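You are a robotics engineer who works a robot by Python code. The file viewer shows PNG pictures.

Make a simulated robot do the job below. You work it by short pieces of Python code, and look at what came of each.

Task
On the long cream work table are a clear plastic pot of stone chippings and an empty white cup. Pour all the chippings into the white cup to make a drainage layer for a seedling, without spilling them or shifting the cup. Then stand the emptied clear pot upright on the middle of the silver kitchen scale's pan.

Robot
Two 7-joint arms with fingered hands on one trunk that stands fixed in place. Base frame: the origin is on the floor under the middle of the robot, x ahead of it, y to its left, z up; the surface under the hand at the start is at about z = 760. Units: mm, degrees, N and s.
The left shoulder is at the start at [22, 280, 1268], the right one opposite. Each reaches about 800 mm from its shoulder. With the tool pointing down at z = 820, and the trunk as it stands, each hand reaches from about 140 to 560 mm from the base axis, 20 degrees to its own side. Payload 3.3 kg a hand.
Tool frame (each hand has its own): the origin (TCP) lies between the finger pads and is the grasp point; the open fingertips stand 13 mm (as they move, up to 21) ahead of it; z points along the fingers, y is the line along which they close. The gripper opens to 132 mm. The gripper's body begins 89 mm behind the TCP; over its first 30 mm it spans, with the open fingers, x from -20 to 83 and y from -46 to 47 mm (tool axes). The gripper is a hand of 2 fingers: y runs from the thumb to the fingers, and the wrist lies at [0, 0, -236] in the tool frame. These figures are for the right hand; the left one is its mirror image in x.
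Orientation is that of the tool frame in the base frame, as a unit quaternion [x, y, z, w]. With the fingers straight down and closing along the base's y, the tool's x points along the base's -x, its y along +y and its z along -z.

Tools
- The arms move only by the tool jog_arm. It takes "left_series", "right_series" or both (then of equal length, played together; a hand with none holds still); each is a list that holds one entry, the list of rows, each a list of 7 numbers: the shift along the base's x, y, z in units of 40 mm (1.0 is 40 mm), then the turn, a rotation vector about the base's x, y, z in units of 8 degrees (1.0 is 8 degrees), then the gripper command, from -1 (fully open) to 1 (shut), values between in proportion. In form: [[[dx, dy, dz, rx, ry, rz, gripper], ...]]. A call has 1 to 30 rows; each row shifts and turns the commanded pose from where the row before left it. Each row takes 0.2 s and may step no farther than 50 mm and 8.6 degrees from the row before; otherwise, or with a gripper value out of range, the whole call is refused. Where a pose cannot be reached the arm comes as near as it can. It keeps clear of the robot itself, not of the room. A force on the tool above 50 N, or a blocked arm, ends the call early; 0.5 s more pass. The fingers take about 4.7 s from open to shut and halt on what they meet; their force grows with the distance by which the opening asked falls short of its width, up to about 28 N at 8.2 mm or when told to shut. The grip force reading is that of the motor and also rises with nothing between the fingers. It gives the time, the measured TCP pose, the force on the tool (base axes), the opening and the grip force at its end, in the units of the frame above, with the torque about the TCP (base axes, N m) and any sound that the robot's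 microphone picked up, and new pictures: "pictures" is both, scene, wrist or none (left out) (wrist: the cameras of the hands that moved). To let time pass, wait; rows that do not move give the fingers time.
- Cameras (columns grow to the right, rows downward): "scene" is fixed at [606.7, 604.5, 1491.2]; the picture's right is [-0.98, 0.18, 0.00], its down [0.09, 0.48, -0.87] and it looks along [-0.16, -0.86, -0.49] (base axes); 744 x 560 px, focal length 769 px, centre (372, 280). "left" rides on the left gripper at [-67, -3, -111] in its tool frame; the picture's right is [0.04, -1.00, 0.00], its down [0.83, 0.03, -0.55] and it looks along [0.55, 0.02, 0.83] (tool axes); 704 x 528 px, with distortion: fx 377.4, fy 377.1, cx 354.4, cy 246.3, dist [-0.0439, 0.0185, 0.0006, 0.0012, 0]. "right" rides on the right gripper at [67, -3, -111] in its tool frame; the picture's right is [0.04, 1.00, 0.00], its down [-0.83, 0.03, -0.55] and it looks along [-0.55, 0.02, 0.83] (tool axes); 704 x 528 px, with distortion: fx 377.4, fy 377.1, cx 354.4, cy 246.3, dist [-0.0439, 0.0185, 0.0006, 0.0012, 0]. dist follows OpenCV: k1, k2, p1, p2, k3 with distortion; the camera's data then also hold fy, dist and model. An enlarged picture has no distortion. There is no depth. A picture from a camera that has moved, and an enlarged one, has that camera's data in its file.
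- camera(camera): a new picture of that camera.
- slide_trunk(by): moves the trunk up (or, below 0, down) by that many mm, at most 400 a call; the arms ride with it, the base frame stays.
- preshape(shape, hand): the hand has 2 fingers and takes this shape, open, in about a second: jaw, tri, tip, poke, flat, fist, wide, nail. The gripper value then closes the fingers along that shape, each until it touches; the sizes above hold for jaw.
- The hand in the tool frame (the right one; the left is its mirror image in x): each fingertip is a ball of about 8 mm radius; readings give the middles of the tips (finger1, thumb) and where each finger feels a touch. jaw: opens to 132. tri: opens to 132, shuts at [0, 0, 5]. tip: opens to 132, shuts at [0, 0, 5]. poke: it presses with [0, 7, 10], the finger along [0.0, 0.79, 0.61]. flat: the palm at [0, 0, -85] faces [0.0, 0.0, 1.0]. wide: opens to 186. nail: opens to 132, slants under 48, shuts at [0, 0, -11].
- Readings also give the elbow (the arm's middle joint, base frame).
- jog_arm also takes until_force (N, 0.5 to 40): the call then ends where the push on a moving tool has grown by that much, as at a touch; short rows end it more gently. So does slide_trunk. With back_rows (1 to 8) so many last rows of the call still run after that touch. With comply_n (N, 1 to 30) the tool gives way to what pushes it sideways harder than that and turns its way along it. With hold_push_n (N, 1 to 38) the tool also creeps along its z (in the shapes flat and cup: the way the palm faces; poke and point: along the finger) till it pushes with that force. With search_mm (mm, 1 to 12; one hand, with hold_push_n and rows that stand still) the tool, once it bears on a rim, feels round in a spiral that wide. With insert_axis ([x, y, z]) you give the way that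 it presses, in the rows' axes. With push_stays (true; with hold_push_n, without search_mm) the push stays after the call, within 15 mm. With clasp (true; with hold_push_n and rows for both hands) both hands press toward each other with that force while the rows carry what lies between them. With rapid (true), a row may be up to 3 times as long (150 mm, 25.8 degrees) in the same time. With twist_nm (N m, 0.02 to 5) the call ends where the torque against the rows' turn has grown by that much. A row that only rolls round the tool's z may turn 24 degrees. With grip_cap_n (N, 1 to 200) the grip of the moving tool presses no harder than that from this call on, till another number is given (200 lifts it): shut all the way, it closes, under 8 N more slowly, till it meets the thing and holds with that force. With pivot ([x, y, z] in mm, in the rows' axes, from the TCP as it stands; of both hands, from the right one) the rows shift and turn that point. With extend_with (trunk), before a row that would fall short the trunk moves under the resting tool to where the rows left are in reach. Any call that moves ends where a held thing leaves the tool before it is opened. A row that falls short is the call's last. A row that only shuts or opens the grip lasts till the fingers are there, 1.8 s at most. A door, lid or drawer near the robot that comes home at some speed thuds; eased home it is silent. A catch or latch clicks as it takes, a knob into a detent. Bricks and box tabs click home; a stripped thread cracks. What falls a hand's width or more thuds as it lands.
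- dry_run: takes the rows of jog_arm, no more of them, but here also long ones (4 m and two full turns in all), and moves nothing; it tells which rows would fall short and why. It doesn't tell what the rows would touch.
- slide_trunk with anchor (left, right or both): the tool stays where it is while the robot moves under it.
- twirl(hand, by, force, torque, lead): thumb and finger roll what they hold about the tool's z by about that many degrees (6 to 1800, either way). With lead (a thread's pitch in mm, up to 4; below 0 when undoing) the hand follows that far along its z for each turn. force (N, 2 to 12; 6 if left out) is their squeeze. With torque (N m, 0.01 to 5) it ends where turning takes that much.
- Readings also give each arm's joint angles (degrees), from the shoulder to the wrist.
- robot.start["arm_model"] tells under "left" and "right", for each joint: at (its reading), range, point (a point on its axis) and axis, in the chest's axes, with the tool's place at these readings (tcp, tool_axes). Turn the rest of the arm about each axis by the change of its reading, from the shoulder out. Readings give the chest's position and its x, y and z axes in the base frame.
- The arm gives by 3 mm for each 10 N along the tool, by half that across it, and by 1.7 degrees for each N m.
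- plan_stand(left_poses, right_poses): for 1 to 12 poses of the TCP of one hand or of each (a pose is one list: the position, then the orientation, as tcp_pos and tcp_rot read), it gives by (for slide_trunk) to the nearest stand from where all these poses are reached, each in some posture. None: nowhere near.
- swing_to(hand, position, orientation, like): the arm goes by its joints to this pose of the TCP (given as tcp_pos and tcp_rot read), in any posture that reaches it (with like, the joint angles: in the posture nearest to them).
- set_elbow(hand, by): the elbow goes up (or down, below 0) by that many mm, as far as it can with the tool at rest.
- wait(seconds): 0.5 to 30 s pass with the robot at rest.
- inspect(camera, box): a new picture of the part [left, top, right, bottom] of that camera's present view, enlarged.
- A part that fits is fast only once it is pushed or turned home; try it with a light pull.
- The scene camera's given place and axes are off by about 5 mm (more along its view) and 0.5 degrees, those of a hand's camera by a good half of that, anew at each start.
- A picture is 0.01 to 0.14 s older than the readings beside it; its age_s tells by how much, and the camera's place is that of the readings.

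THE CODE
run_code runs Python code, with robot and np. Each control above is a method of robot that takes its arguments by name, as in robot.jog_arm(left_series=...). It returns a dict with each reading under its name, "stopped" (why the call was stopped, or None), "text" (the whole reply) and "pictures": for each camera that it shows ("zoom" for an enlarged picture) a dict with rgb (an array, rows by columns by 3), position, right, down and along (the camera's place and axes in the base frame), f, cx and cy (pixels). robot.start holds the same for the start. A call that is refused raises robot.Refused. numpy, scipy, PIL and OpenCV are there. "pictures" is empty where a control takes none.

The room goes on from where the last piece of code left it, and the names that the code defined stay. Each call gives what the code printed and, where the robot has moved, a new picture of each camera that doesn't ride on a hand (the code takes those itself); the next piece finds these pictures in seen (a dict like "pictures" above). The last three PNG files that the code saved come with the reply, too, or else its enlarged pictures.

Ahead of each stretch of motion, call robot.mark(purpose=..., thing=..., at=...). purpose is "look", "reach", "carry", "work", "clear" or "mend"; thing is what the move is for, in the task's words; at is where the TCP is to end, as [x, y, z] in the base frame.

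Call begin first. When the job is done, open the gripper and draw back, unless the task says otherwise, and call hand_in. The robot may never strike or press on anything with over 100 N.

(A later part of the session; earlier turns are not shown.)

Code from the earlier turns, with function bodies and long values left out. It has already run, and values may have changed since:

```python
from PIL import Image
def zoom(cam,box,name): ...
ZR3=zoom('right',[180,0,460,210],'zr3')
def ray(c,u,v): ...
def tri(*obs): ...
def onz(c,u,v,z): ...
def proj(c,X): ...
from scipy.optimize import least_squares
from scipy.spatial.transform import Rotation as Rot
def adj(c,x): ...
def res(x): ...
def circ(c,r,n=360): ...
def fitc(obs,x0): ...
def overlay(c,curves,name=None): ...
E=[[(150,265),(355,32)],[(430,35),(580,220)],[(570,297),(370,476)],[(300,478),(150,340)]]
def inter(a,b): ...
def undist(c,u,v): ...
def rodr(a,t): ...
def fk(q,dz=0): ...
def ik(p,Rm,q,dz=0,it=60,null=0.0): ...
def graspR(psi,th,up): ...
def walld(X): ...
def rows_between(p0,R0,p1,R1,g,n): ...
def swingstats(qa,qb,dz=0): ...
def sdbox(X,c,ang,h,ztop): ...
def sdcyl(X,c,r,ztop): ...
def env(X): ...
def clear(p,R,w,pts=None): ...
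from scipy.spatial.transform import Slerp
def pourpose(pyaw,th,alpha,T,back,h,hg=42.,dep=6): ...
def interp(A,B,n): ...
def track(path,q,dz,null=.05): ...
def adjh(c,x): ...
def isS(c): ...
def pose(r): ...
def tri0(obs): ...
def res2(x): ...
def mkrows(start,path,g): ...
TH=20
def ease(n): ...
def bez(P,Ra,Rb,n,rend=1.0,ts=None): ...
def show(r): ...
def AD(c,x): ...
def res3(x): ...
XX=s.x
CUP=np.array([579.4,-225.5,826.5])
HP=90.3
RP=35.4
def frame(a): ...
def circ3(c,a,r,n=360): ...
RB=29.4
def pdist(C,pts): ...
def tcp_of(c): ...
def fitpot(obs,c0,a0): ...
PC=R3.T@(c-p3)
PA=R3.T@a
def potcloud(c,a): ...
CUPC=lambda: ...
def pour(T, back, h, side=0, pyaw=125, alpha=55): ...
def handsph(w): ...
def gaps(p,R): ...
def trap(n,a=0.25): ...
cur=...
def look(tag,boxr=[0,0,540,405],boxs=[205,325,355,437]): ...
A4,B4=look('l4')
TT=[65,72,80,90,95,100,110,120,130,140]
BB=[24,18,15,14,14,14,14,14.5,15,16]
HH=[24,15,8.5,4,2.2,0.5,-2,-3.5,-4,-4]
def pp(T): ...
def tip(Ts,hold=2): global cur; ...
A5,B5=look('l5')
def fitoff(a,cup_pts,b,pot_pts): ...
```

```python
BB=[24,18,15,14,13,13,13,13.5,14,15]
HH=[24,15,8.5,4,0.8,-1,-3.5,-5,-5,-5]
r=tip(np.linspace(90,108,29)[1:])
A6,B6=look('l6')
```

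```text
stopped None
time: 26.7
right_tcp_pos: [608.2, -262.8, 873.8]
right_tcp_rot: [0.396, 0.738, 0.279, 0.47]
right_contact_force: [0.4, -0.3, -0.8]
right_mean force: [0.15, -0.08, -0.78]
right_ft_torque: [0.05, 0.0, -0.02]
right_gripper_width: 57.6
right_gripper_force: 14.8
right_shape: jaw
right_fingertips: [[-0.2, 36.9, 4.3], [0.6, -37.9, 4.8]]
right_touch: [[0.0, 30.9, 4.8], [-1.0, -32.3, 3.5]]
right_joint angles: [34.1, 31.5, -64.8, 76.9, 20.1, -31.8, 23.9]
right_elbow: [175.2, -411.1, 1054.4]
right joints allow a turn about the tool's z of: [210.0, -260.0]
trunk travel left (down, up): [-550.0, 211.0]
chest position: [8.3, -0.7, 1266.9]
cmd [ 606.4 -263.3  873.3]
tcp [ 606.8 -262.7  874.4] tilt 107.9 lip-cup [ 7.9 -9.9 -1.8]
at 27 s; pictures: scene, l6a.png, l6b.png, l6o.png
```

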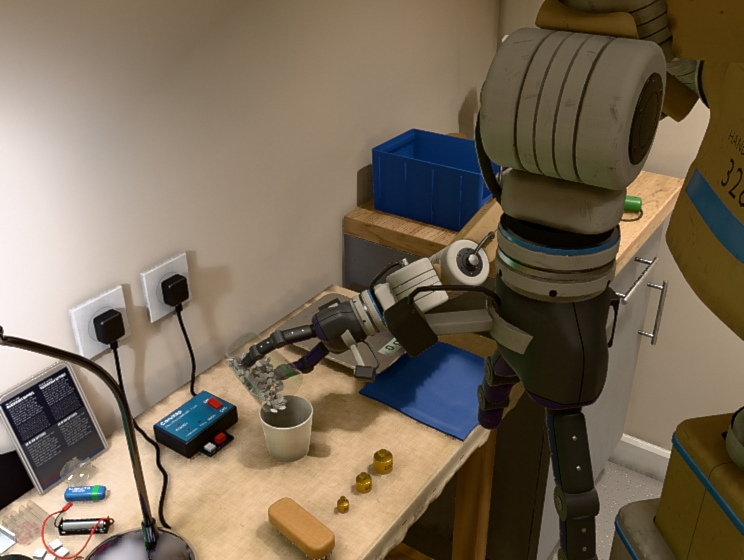

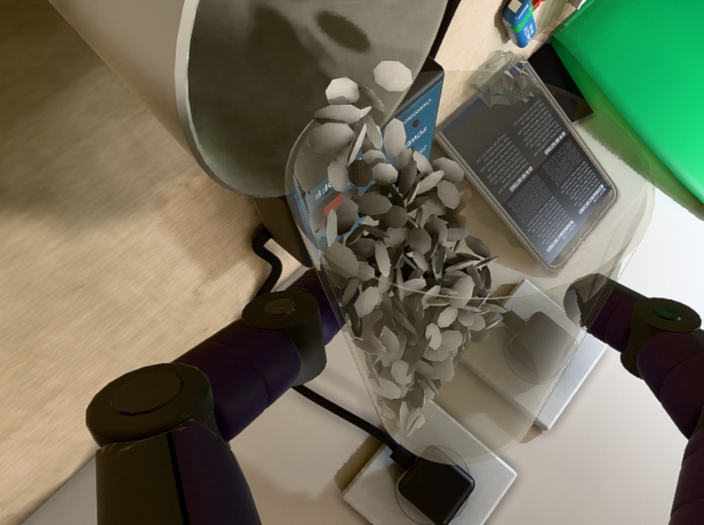

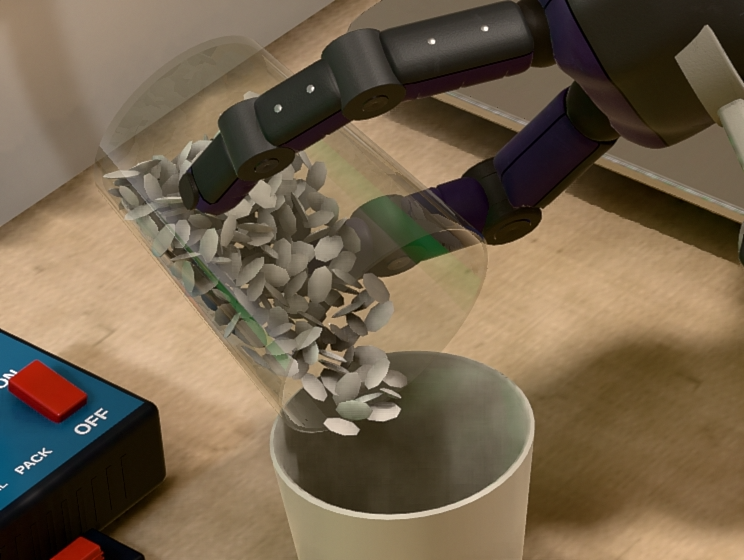

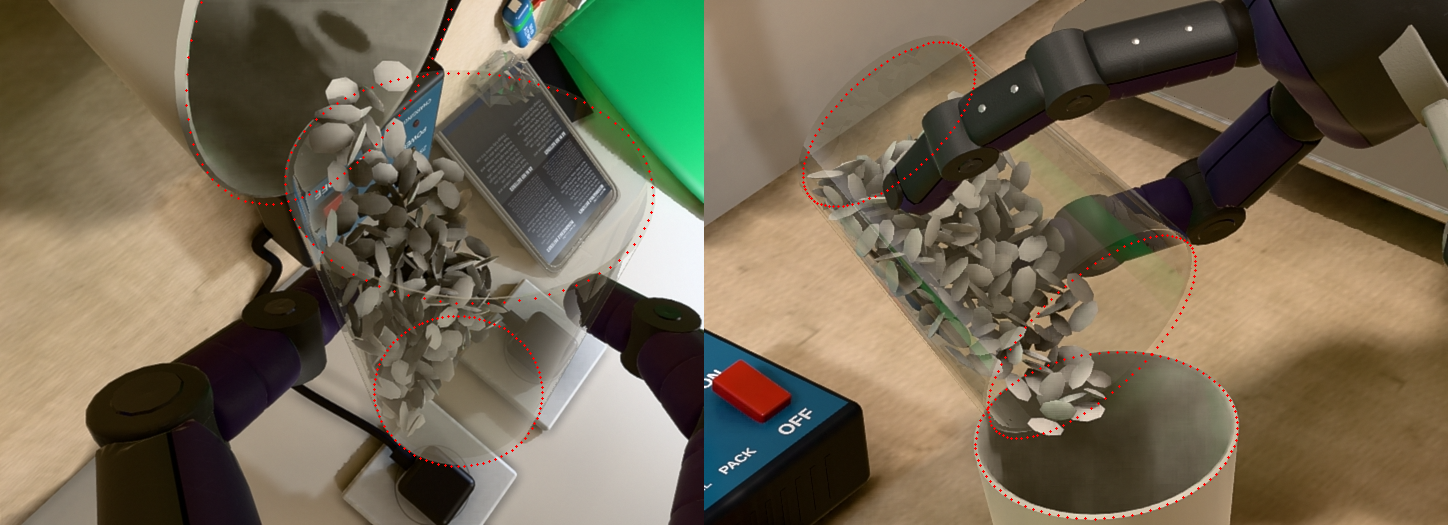

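```python
d,e=fitoff(A6,[(183,5),(174,80),(190,150),(265,197),(447,5),(432,45)],B6,[(487,258),(310,433),(465,232),(281,415)]);print(d,e)
off=d+tcp_of(A6)[0]-cur[0];y=np.radians(125);pd=np.array([np.cos(y),np.sin(y),0]);kk=np.cross([0,0,1],pd);print('fwd,side,up',off@pd,off@kk,off[2])
sd=float(np.clip(-off@kk,-1.5,1.5))*.8
HH=[24,15,8.5,4,0.8,-1,-4.5,-6.5,-6.5,-6]
def pp(T): return pour(T,np.interp(T,TT,BB),np.interp(T,TT,HH),side=sd)
r=tip(np.linspace(108,122,29)[1:])
A7,B7=look('l7',boxs=[195,320,385,470])
```

```text
[ 1.2 -0.9  1.2] [ 0.2  0.2 -0.  -0.2  0.3  0.2  0.2 -0.  -0.3 -0.3  0.2 -0.2  0.2]
fwd,side,up -1.134658719444803 -1.151432985321798 2.3511814383914498
stopped None
time: 32.8
right_tcp_pos: [598.8, -251.9, 876.1]
right_tcp_rot: [0.329, 0.728, 0.23, 0.556]
right_contact_force: [0.3, 0.6, 0.4]
right_mean force: [0.69, 0.18, -0.11]
right_ft_torque: [-0.01, 0.01, 0.01]
right_gripper_width: 57.6
right_gripper_force: 14.8
right_shape: jaw
right_fingertips: [[-0.2, 36.9, 4.3], [0.6, -37.9, 4.8]]
right_touch: [[0.4, 30.6, 3.9], [0.0, -32.5, 4.9]]
right_joint angles: [32.8, 26.4, -72.9, 71.9, 39.2, -29.6, 8.2]
right_elbow: [175.6, -384.4, 1040.5]
right joints allow a turn about the tool's z of: [220.0, -240.0]
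trunk travel left (down, up): [-550.0, 211.0]
chest position: [8.1, -0.4, 1266.9]
cmd [ 598.6 -253.6  876.4]
tcp [ 597.9 -251.7  876.2] tilt 121.5 lip-cup [ 6.  -9.4 -6.5]
at 33 s; pictures: scene, l7a.png, l7b.png, l7o.png
```

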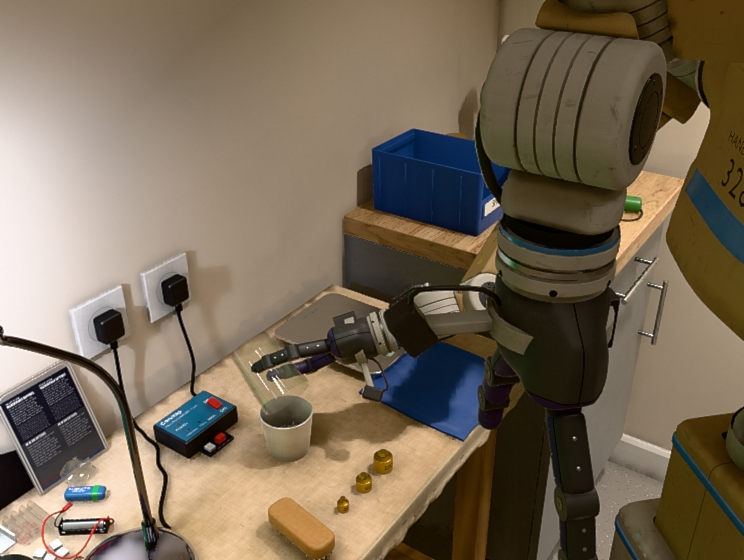

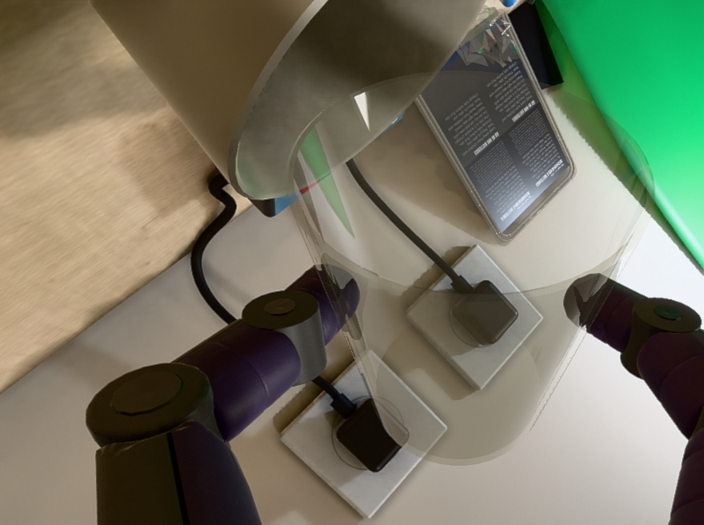

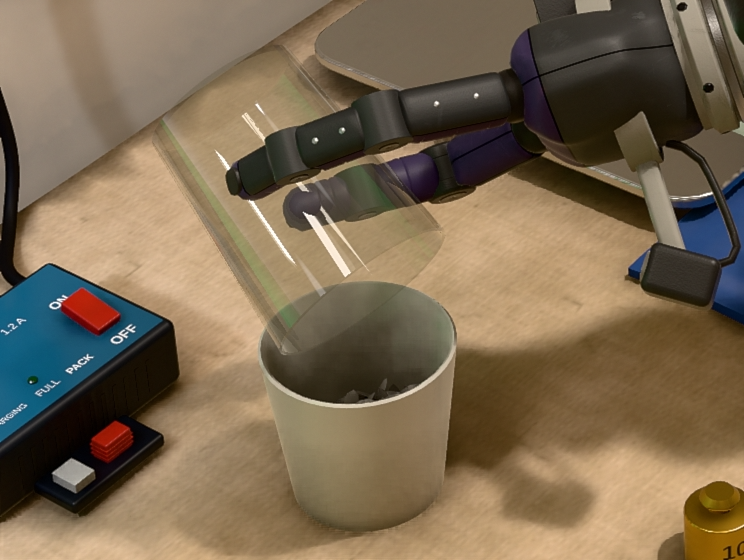

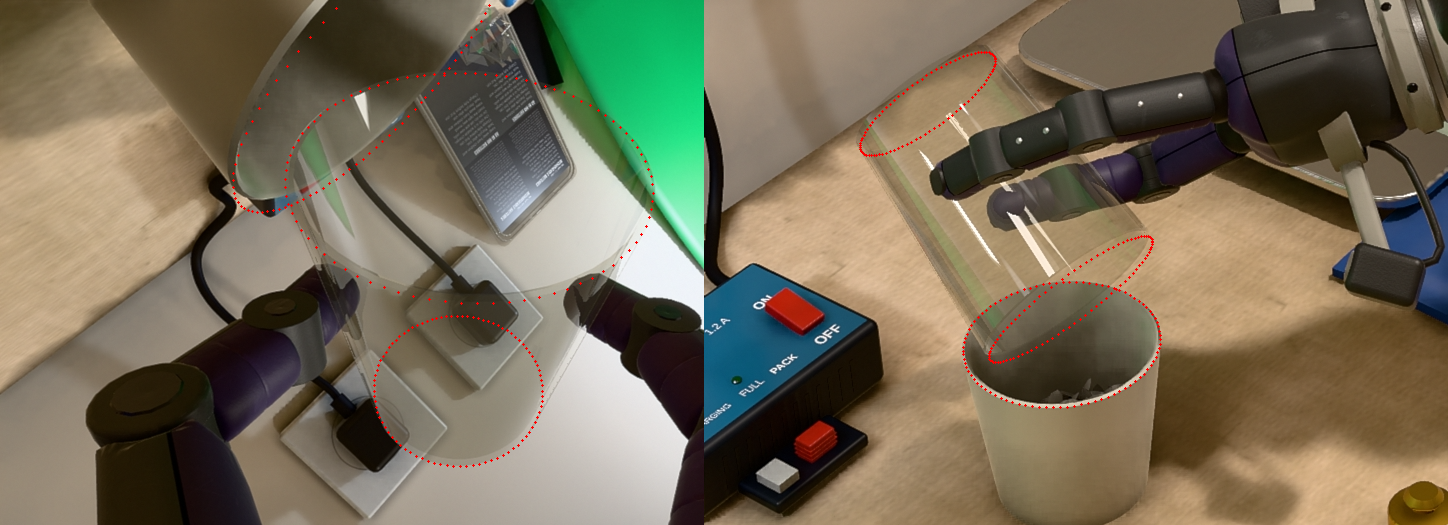

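```python
c=AD(ZR3,XX);L=[[onz(c,*u,781)[:2] for u in e] for e in E]
SC=np.array([inter(L[i],L[(i+1)%4]) for i in range(4)]);SCL=np.r_[SC.mean(0),780.8];print(SCL)
Rp=graspR(-42,TH,1);a=Rp@PA;Rp=Rot.from_rotvec(np.cross(a,[0,0,1])*.5).as_matrix()@Rp
PL=SCL-Rp@(PC-HP*PA);print(PL)
N=24
path=bez([cur[0],cur[0]+[5,-12,85],PL+[25,35,110],PL+[0,0,14]],Rp,Rp,N,ts=np.clip(trap(N,.2),0,1))
sl=Slerp([0,1],Rot.from_matrix([cur[1],Rp]));ts=np.clip(np.r_[0,trap(N-3,.15),1,1],0,1)
path=[(p,sl(t).as_matrix()) for (p,_),t in zip(path,ts)]
gs=[gaps(*x) for x in path]
for (p,R),g in zip(path,gs): print(p.round(),round(np.degrees(np.arccos(min(1,(R@PA)[2])))),g)
st,Q=track(path,np.array(r['right_joint angles']),0);print(st,Q[-1].round(),[round(clear(*x,64,fk(q)[2])[2]['counter']) for x,q in zip(path,Q)])
rows=mkrows(cur,path,1);mx=np.linalg.norm(np.array(rows)[:,3:6],axis=1).max();print(mx)
d=robot.dry_run(right_series=[rows])['text'];print(d)
if 'every row' in d and mx<1.07 and min(g[0] for g in gs)>4.5 and st[3][0]>15:
    robot.mark(purpose='carry',thing='emptied clear pot',at=list(map(float,PL)))
    r=robot.jog_arm(right_series=[rows],pictures='wrist');show(r);cur=path[-1];print(cur[0])
    r8=r
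    A8=zoom('right',[0,0,703,527],'a8');B8=zoom('scene',[260,250,430,378],'b8')
```

```text
[ 450.21836593 -481.32918951  780.8       ]
[ 448.84871892 -482.03333447  823.90021476]
[ 599. -254.  878.] 122 (np.float64(7.1), {}, {'cup': 21})
[ 599. -255.  882.] 121 (np.float64(10.2), {}, {'cup': 23})
[ 598. -257.  888.] 119 (np.float64(15.9), {}, {'cup': 26})
[ 597. -260.  896.] 115 (np.float64(23.7), {}, {'cup': 30})
[ 594. -267.  905.] 110 (np.float64(33.8), {}, {})
[ 589. -276.  913.] 104 (np.float64(42.5), {}, {})
[ 582. -287.  919.] 98 (np.float64(50.7), {}, {})
[ 574. -300.  923.] 91 (np.float64(58.9), {}, {})
[ 566. -313.  926.] 84 (np.float64(67.6), {}, {})
[ 556. -328.  927.] 77 (np.float64(77.0), {}, {})
[ 546. -343.  927.] 70 (np.float64(87.6), {}, {})
[ 535. -359.  925.] 63 (np.float64(99.4), {}, {})
[ 524. -375.  922.] 56 (np.float64(112.5), {}, {})
[ 513. -391.  917.] 48 (np.float64(126.4), {}, {})
[ 502. -407.  911.] 41 (np.float64(141.1), {}, {})
[ 492. -422.  903.] 33 (np.float64(156.2), {}, {})
[ 482. -436.  895.] 26 (np.float64(171.0), {}, {})
[ 472. -449.  884.] 18 (np.float64(184.8), {}, {})
[ 464. -461.  873.] 11 (np.float64(197.0), {}, {})
[ 458. -470.  861.] 5 (np.float64(206.5), {}, {})
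[ 453. -476.  851.] 1 (np.float64(212.6), {'scale': 27}, {})
[ 451. -480.  844.] 0 (np.float64(216.4), {'scale': 20}, {})
[ 449. -481.  839.] 0 (np.float64(218.4), {'scale': 15}, {})
[ 449. -482.  838.] 0 (np.float64(219.0), {'table': 29, 'scale': 14}, {})
(0, 23, 71, (21, 'cup', 0)) [ -2.   9. -11.  85.  48. -21. 104.] [122, 121, 118, 114, 108, 102, 96, 90, 84, 78, 72, 67, 62, 58, 55, 53, 52, 52, 53, 54, 54, 54, 54, 54]
1.0383235722183315
every row is in reach
right fingertips at the last pose, as now bent (base frame): [[428.0, -511.0, 837.0], [478.0, -456.0, 837.0]]
stopped None
time: 38.0
right_tcp_pos: [448.4, -478.8, 838.0]
right_tcp_rot: [0.764, -0.297, 0.534, 0.206]
right_contact_force: [0.8, -0.2, -0.3]
right_ft_torque: [0.01, 0.01, -0.01]
right_gripper_width: 57.6
right_gripper_force: 14.8
right_shape: jaw
right_fingertips: [[-0.2, 36.9, 4.3], [0.6, -37.9, 4.8]]
right_touch: [[-0.7, 31.9, 4.8], [-0.1, -32.8, 4.2]]
right_joint angles: [1.7, 20.2, -29.8, 82.9, 60.2, -30.1, 114.6]
right_elbow: [50.7, -368.0, 988.8]
right joints allow a turn about the tool's z of: [90.0, -360.0]
trunk travel left (down, up): [-550.0, 211.0]
chest position: [6.5, -0.1, 1267.9]
[ 448.84871892 -482.03333447  837.90021476]
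a8 (525, 704, 3) {'position': array([ 390.5, -424. ,  938.8]), 'right': array([-0.6626, -0.7481,  0.0367]), 'down': array([-0.6177,  0.5181, -0.5916]), 'along': array([ 0.4235, -0.4146, -0.8055]), 'f': 365.4, 'cx': 356.2, 'cy': 245.9, 'age_s': 0.032}
b8 (560, 744, 3) {'position': array([ 606.7,  604.5, 1491.2]), 'right': array([-0.9841,  0.1777,  0.    ]), 'down': array([ 0.0869,  0.4811, -0.8723]), 'along': array([-0.1551, -0.8584, -0.4889]), 'f': 3365.7, 'cx': 490.1, 'cy': 131.2, 'age_s': 0.056}
at 38 s; pictures: scene, a8.png, b8.png
```

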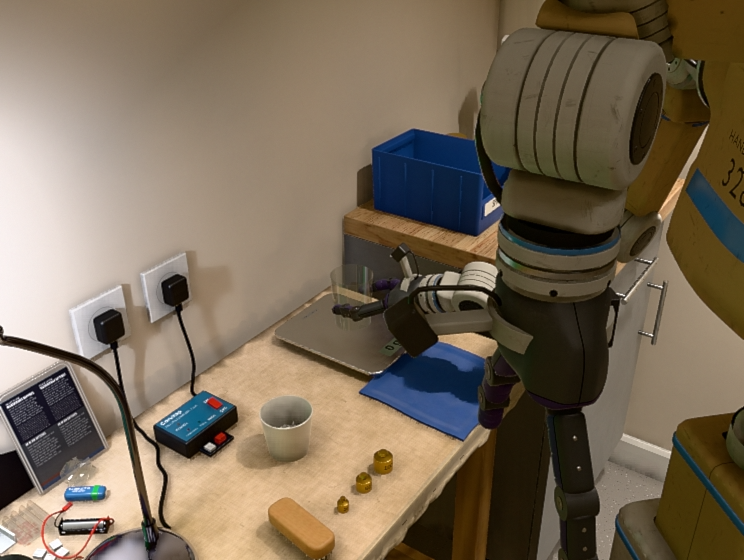

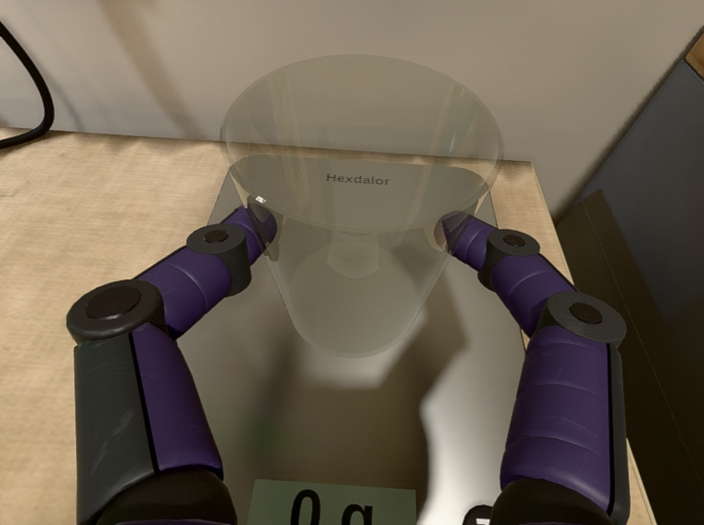

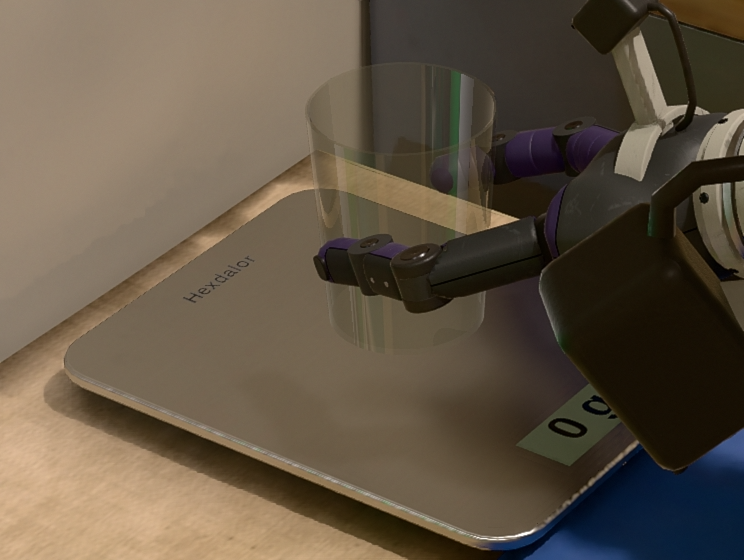

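```python
p8,R8=tcp_of(A8);b=p8+R8@(PC-HP*PA);print(p8,b,R8@PA)
dxy=np.clip(SCL[:2]-b[:2],-5,5)
rows=[[dxy[0]/80,dxy[1]/80,-4/40,0,0,0,1]]*2+[[0,0,-2.5/40,0,0,0,1]]+[[0,0,-1/40,0,0,0,1]]*8
r=robot.jog_arm(right_series=[[list(map(float,x)) for x in rows]],until_force=2.0,pictures='wrist');show(r)
A9=zoom('right',[0,0,703,527],'a9');B9=zoom('scene',[260,250,430,378],'b9')
Image.fromarray(r['pictures']['right']['rgb']).save('c9.png')
p9,R9=tcp_of(A9);print(p9+R9@(PC-HP*PA))
```

```text
[ 447.47152614 -480.29986929  839.09824511] [ 448.89901623 -479.59465664  795.99992482] [0.0000702  0.00254187 0.99999677]
stopped stopped in row 11 (right hand): the force on the tool changed by as much as was asked; the commanded pose now lies on the row's line, as far along as the tool got
time: 40.8
right_tcp_pos: [449.6, -482.1, 821.4]
right_tcp_rot: [0.765, -0.297, 0.533, 0.206]
right_contact_force: [0.3, -0.5, -0.4]
right_ft_torque: [0.0, 0.0, 0.01]
right_gripper_width: 57.6
right_gripper_force: 14.8
right_shape: jaw
right_fingertips: [[-0.2, 36.9, 4.3], [0.6, -37.9, 4.8]]
right_touch: [[-0.4, 31.4, 4.7], [-0.1, -32.6, 3.5]]
right_joint angles: [2.2, 19.1, -29.2, 78.1, 57.9, -27.5, 117.9]
right_elbow: [55.3, -364.9, 991.1]
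right joints allow a turn about the tool's z of: [80.0, -360.0]
trunk travel left (down, up): [-550.0, 211.0]
chest position: [6.5, -0.1, 1267.9]
stopped in row 11 (right hand): the force on the tool changed by as much as was asked; the commanded pose now lies on the row's line, as far along as the tool got
a9 (525, 704, 3) {'position': array([ 391. , -425.9,  922. ]), 'right': array([-0.663 , -0.7478,  0.036 ]), 'down': array([-0.6176,  0.519 , -0.5909]), 'along': array([ 0.4232, -0.414 , -0.8059]), 'f': 365.4, 'cx': 356.2, 'cy': 245.9, 'age_s': 0.044}
b9 (560, 744, 3) {'position': array([ 606.7,  604.5, 1491.2]), 'right': array([-0.9841,  0.1777,  0.    ]), 'down': array([ 0.0869,  0.4811, -0.8723]), 'along': array([-0.1551, -0.8584, -0.4889]), 'f': 3365.7, 'cx': 490.1, 'cy': 131.2, 'age_s': 0.101}
[ 449.3500736  -481.3762479   779.13388349]
at 41 s; pictures: scene, a9.png, b9.png, c9.png
```

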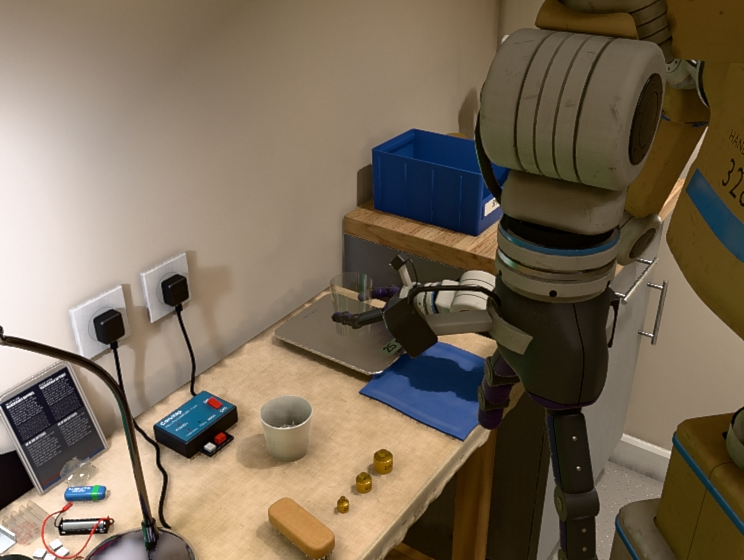

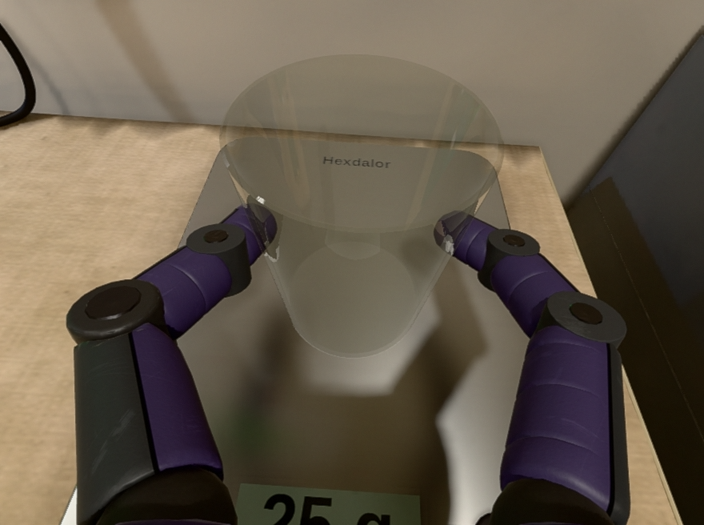

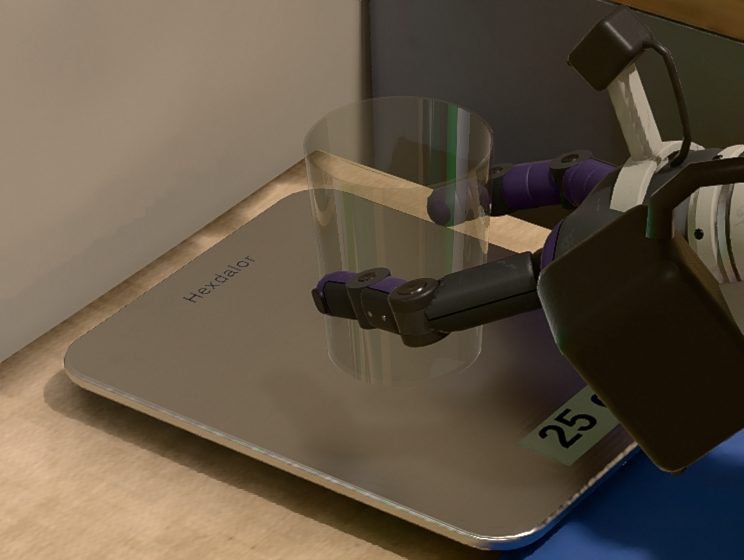

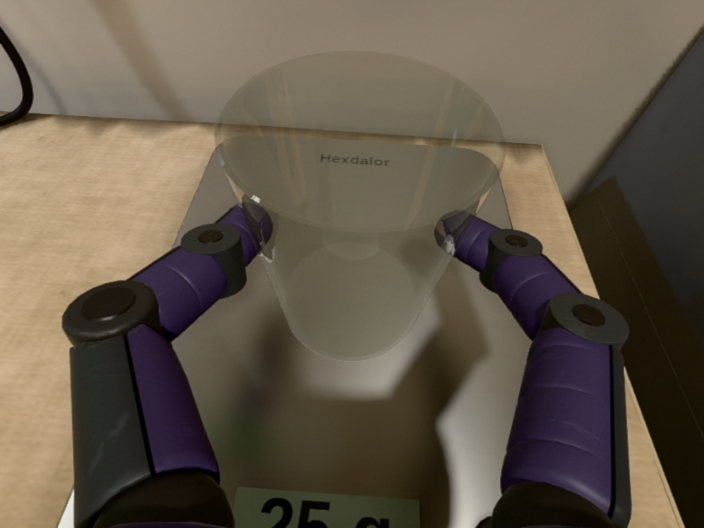

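```python
cur=pose(r)
END=np.array([410,-400,945.])
path=bez([cur[0],cur[0]-60*cur[1][:,2]+[0,0,25],END],Rp,Rp,12)
sl=Slerp([0,1],Rot.from_matrix([cur[1],graspR(-20,22,1)]));ts=np.r_[0,0,0,0,0,ease(7)]
path=[(p,sl(t).as_matrix()) for (p,_),t in zip(path,ts)]
H=handsph(100);pc=[round(float((sdcyl(p+H[:,:3]@R.T,SCL,35.5,872)-H[:,3]).min())) for p,R in path];print(pc)
st,Q=track(path,np.array(r['right_joint angles']),0);print(st)
rows=[[0,0,0,0,0,0,-.55]]+mkrows(cur,path,-.55)
d=robot.dry_run(right_series=[rows])['text'];print(d)
if 'every row' in d and min(pc)>6 and st[3][0]>20:
    robot.mark(purpose='clear',thing='emptied clear pot',at=list(map(float,END)))
    r=robot.jog_arm(right_series=[rows[:1]]);print(r['right_gripper_width'],r['stopped'])
    if r['right_gripper_width']>90:
        r=robot.jog_arm(right_series=[rows[1:]],pictures='wrist');show(r)
    A10=zoom('right',[0,0,703,527],'a10');B10=zoom('scene',[200,260,440,480],'b10')
```

```text
[10, 10, 12, 14, 17, 20, 26, 36, 46, 56, 64, 66]
(0, 18, 78, (31, 'scale', 0))
every row is in reach
right fingertips at the last pose, as now bent (base frame): [[403.0, -436.0, 943.0], [428.0, -367.0, 943.0]]
100.9 None
stopped None
time: 45.0
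right_tcp_pos: [412.2, -400.2, 946.5]
right_tcp_rot: [0.817, -0.141, 0.551, 0.096]
right_contact_force: [-0.2, 0.1, 0.7]
right_ft_torque: [-0.02, -0.01, 0.0]
right_gripper_width: 100.7
right_gripper_force: 0.1
right_shape: jaw
right_fingertips: [[0.2, 58.7, 5.4], [0.1, -60.1, 4.7]]
right_joint angles: [-14.4, 35.1, -29.6, 126.7, 56.6, -41.8, 98.2]
right_elbow: [-17.6, -435.6, 1026.7]
right joints allow a turn about the tool's z of: [80.0, -270.0]
trunk travel left (down, up): [-550.0, 211.0]
chest position: [5.9, -2.0, 1268.4]
a10 (525, 704, 3) {'position': array([ 339.1, -370.9, 1048.2]), 'right': array([-0.324 , -0.9452,  0.0399]), 'down': array([-0.7874,  0.2461, -0.5651]), 'along': array([ 0.5244, -0.2145, -0.824 ]), 'f': 365.4, 'cx': 356.2, 'cy': 245.9, 'age_s': 0.045}
b10 (560, 744, 3) {'position': array([ 606.7,  604.5, 1491.2]), 'right': array([-0.9841,  0.1777,  0.    ]), 'down': array([ 0.0869,  0.4811, -0.8723]), 'along': array([-0.1551, -0.8584, -0.4889]), 'f': 1958.2, 'cx': 504.4, 'cy': 50.9, 'age_s': 0.069}
at 45 s; pictures: scene, a10.png, b10.png
```

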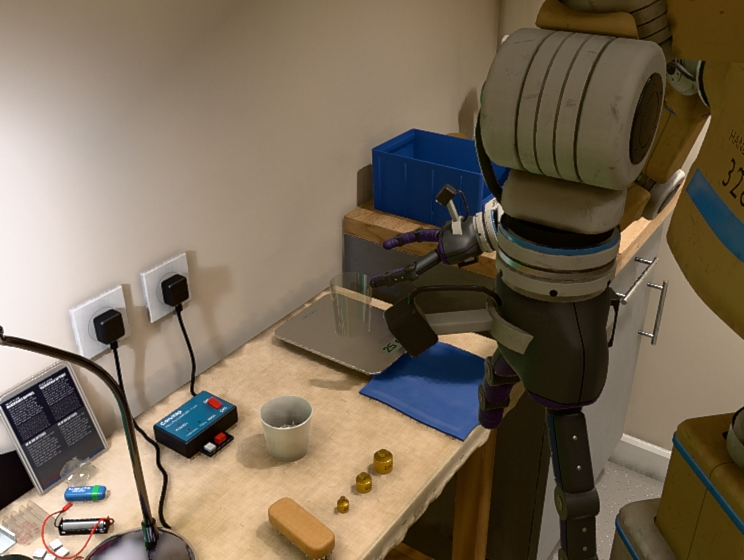

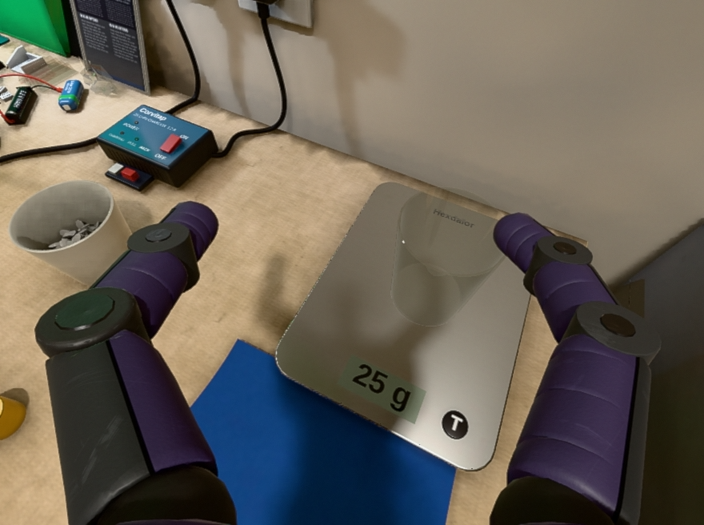

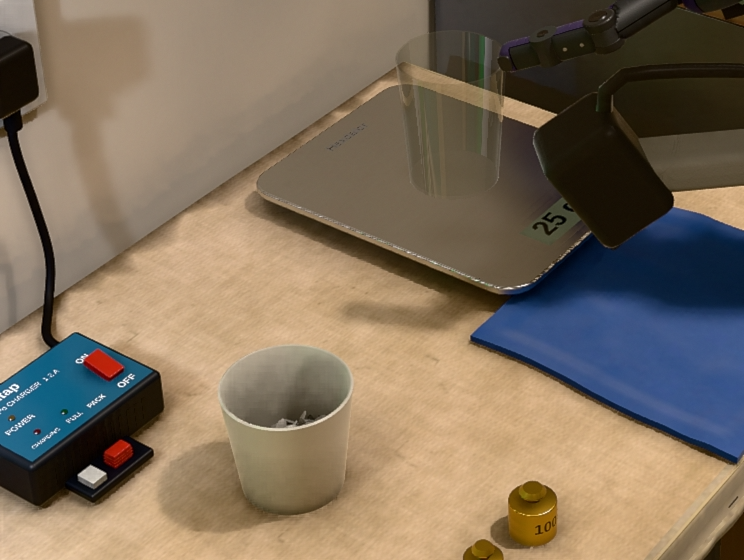

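```python
F1=robot.inspect(camera='right',box=[230,160,630,480])['pictures']['zoom']
F2=robot.inspect(camera='right',box=[0,120,280,330])['pictures']['zoom']
F3=robot.inspect(camera='scene',box=[150,350,430,560])['pictures']['zoom']
cv=[circ(SCL,RB),circ(SCL+[0,0,HP],RP),circ(CUP,35.5)]
overlay(AD(F1,XX),cv,'f1.png');overlay(AD(F2,XX),cv,'f2.png');overlay(AD(F3,XX),cv,'f3.png');
```

```text
at 45 s; pictures: f1.png, f2.png, f3.png
```

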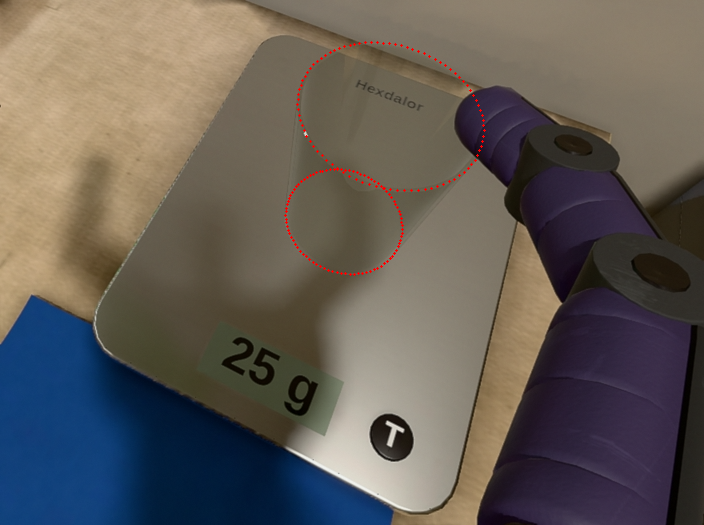

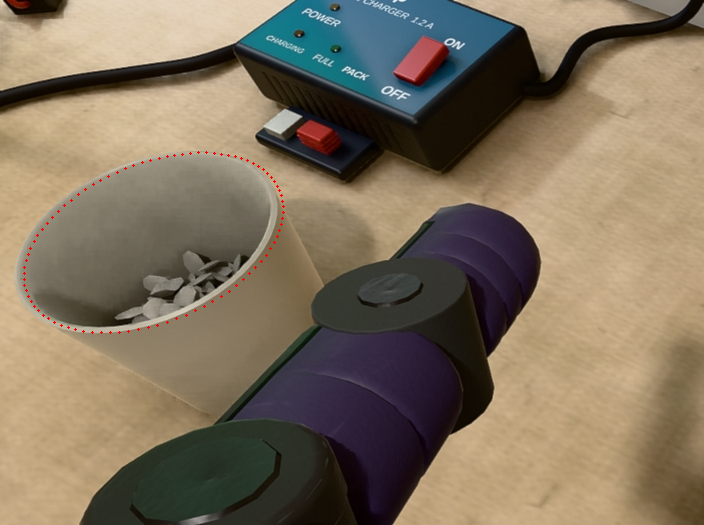

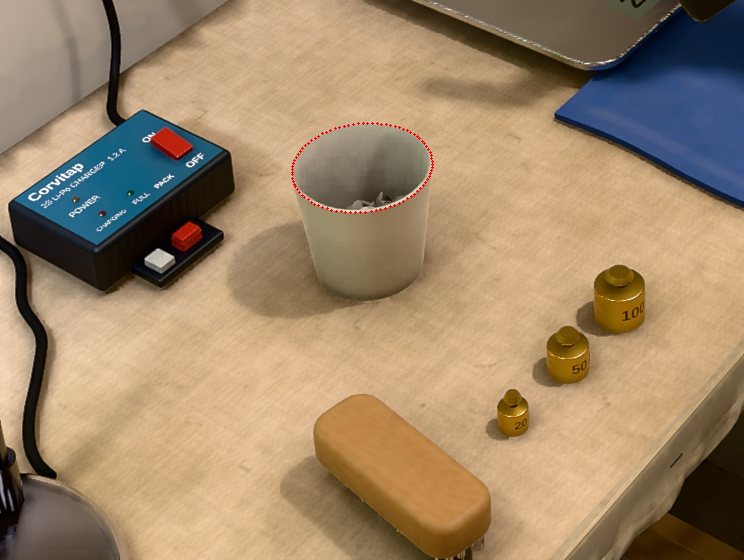

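Request:
hand_in()

```text
Handed in.
```

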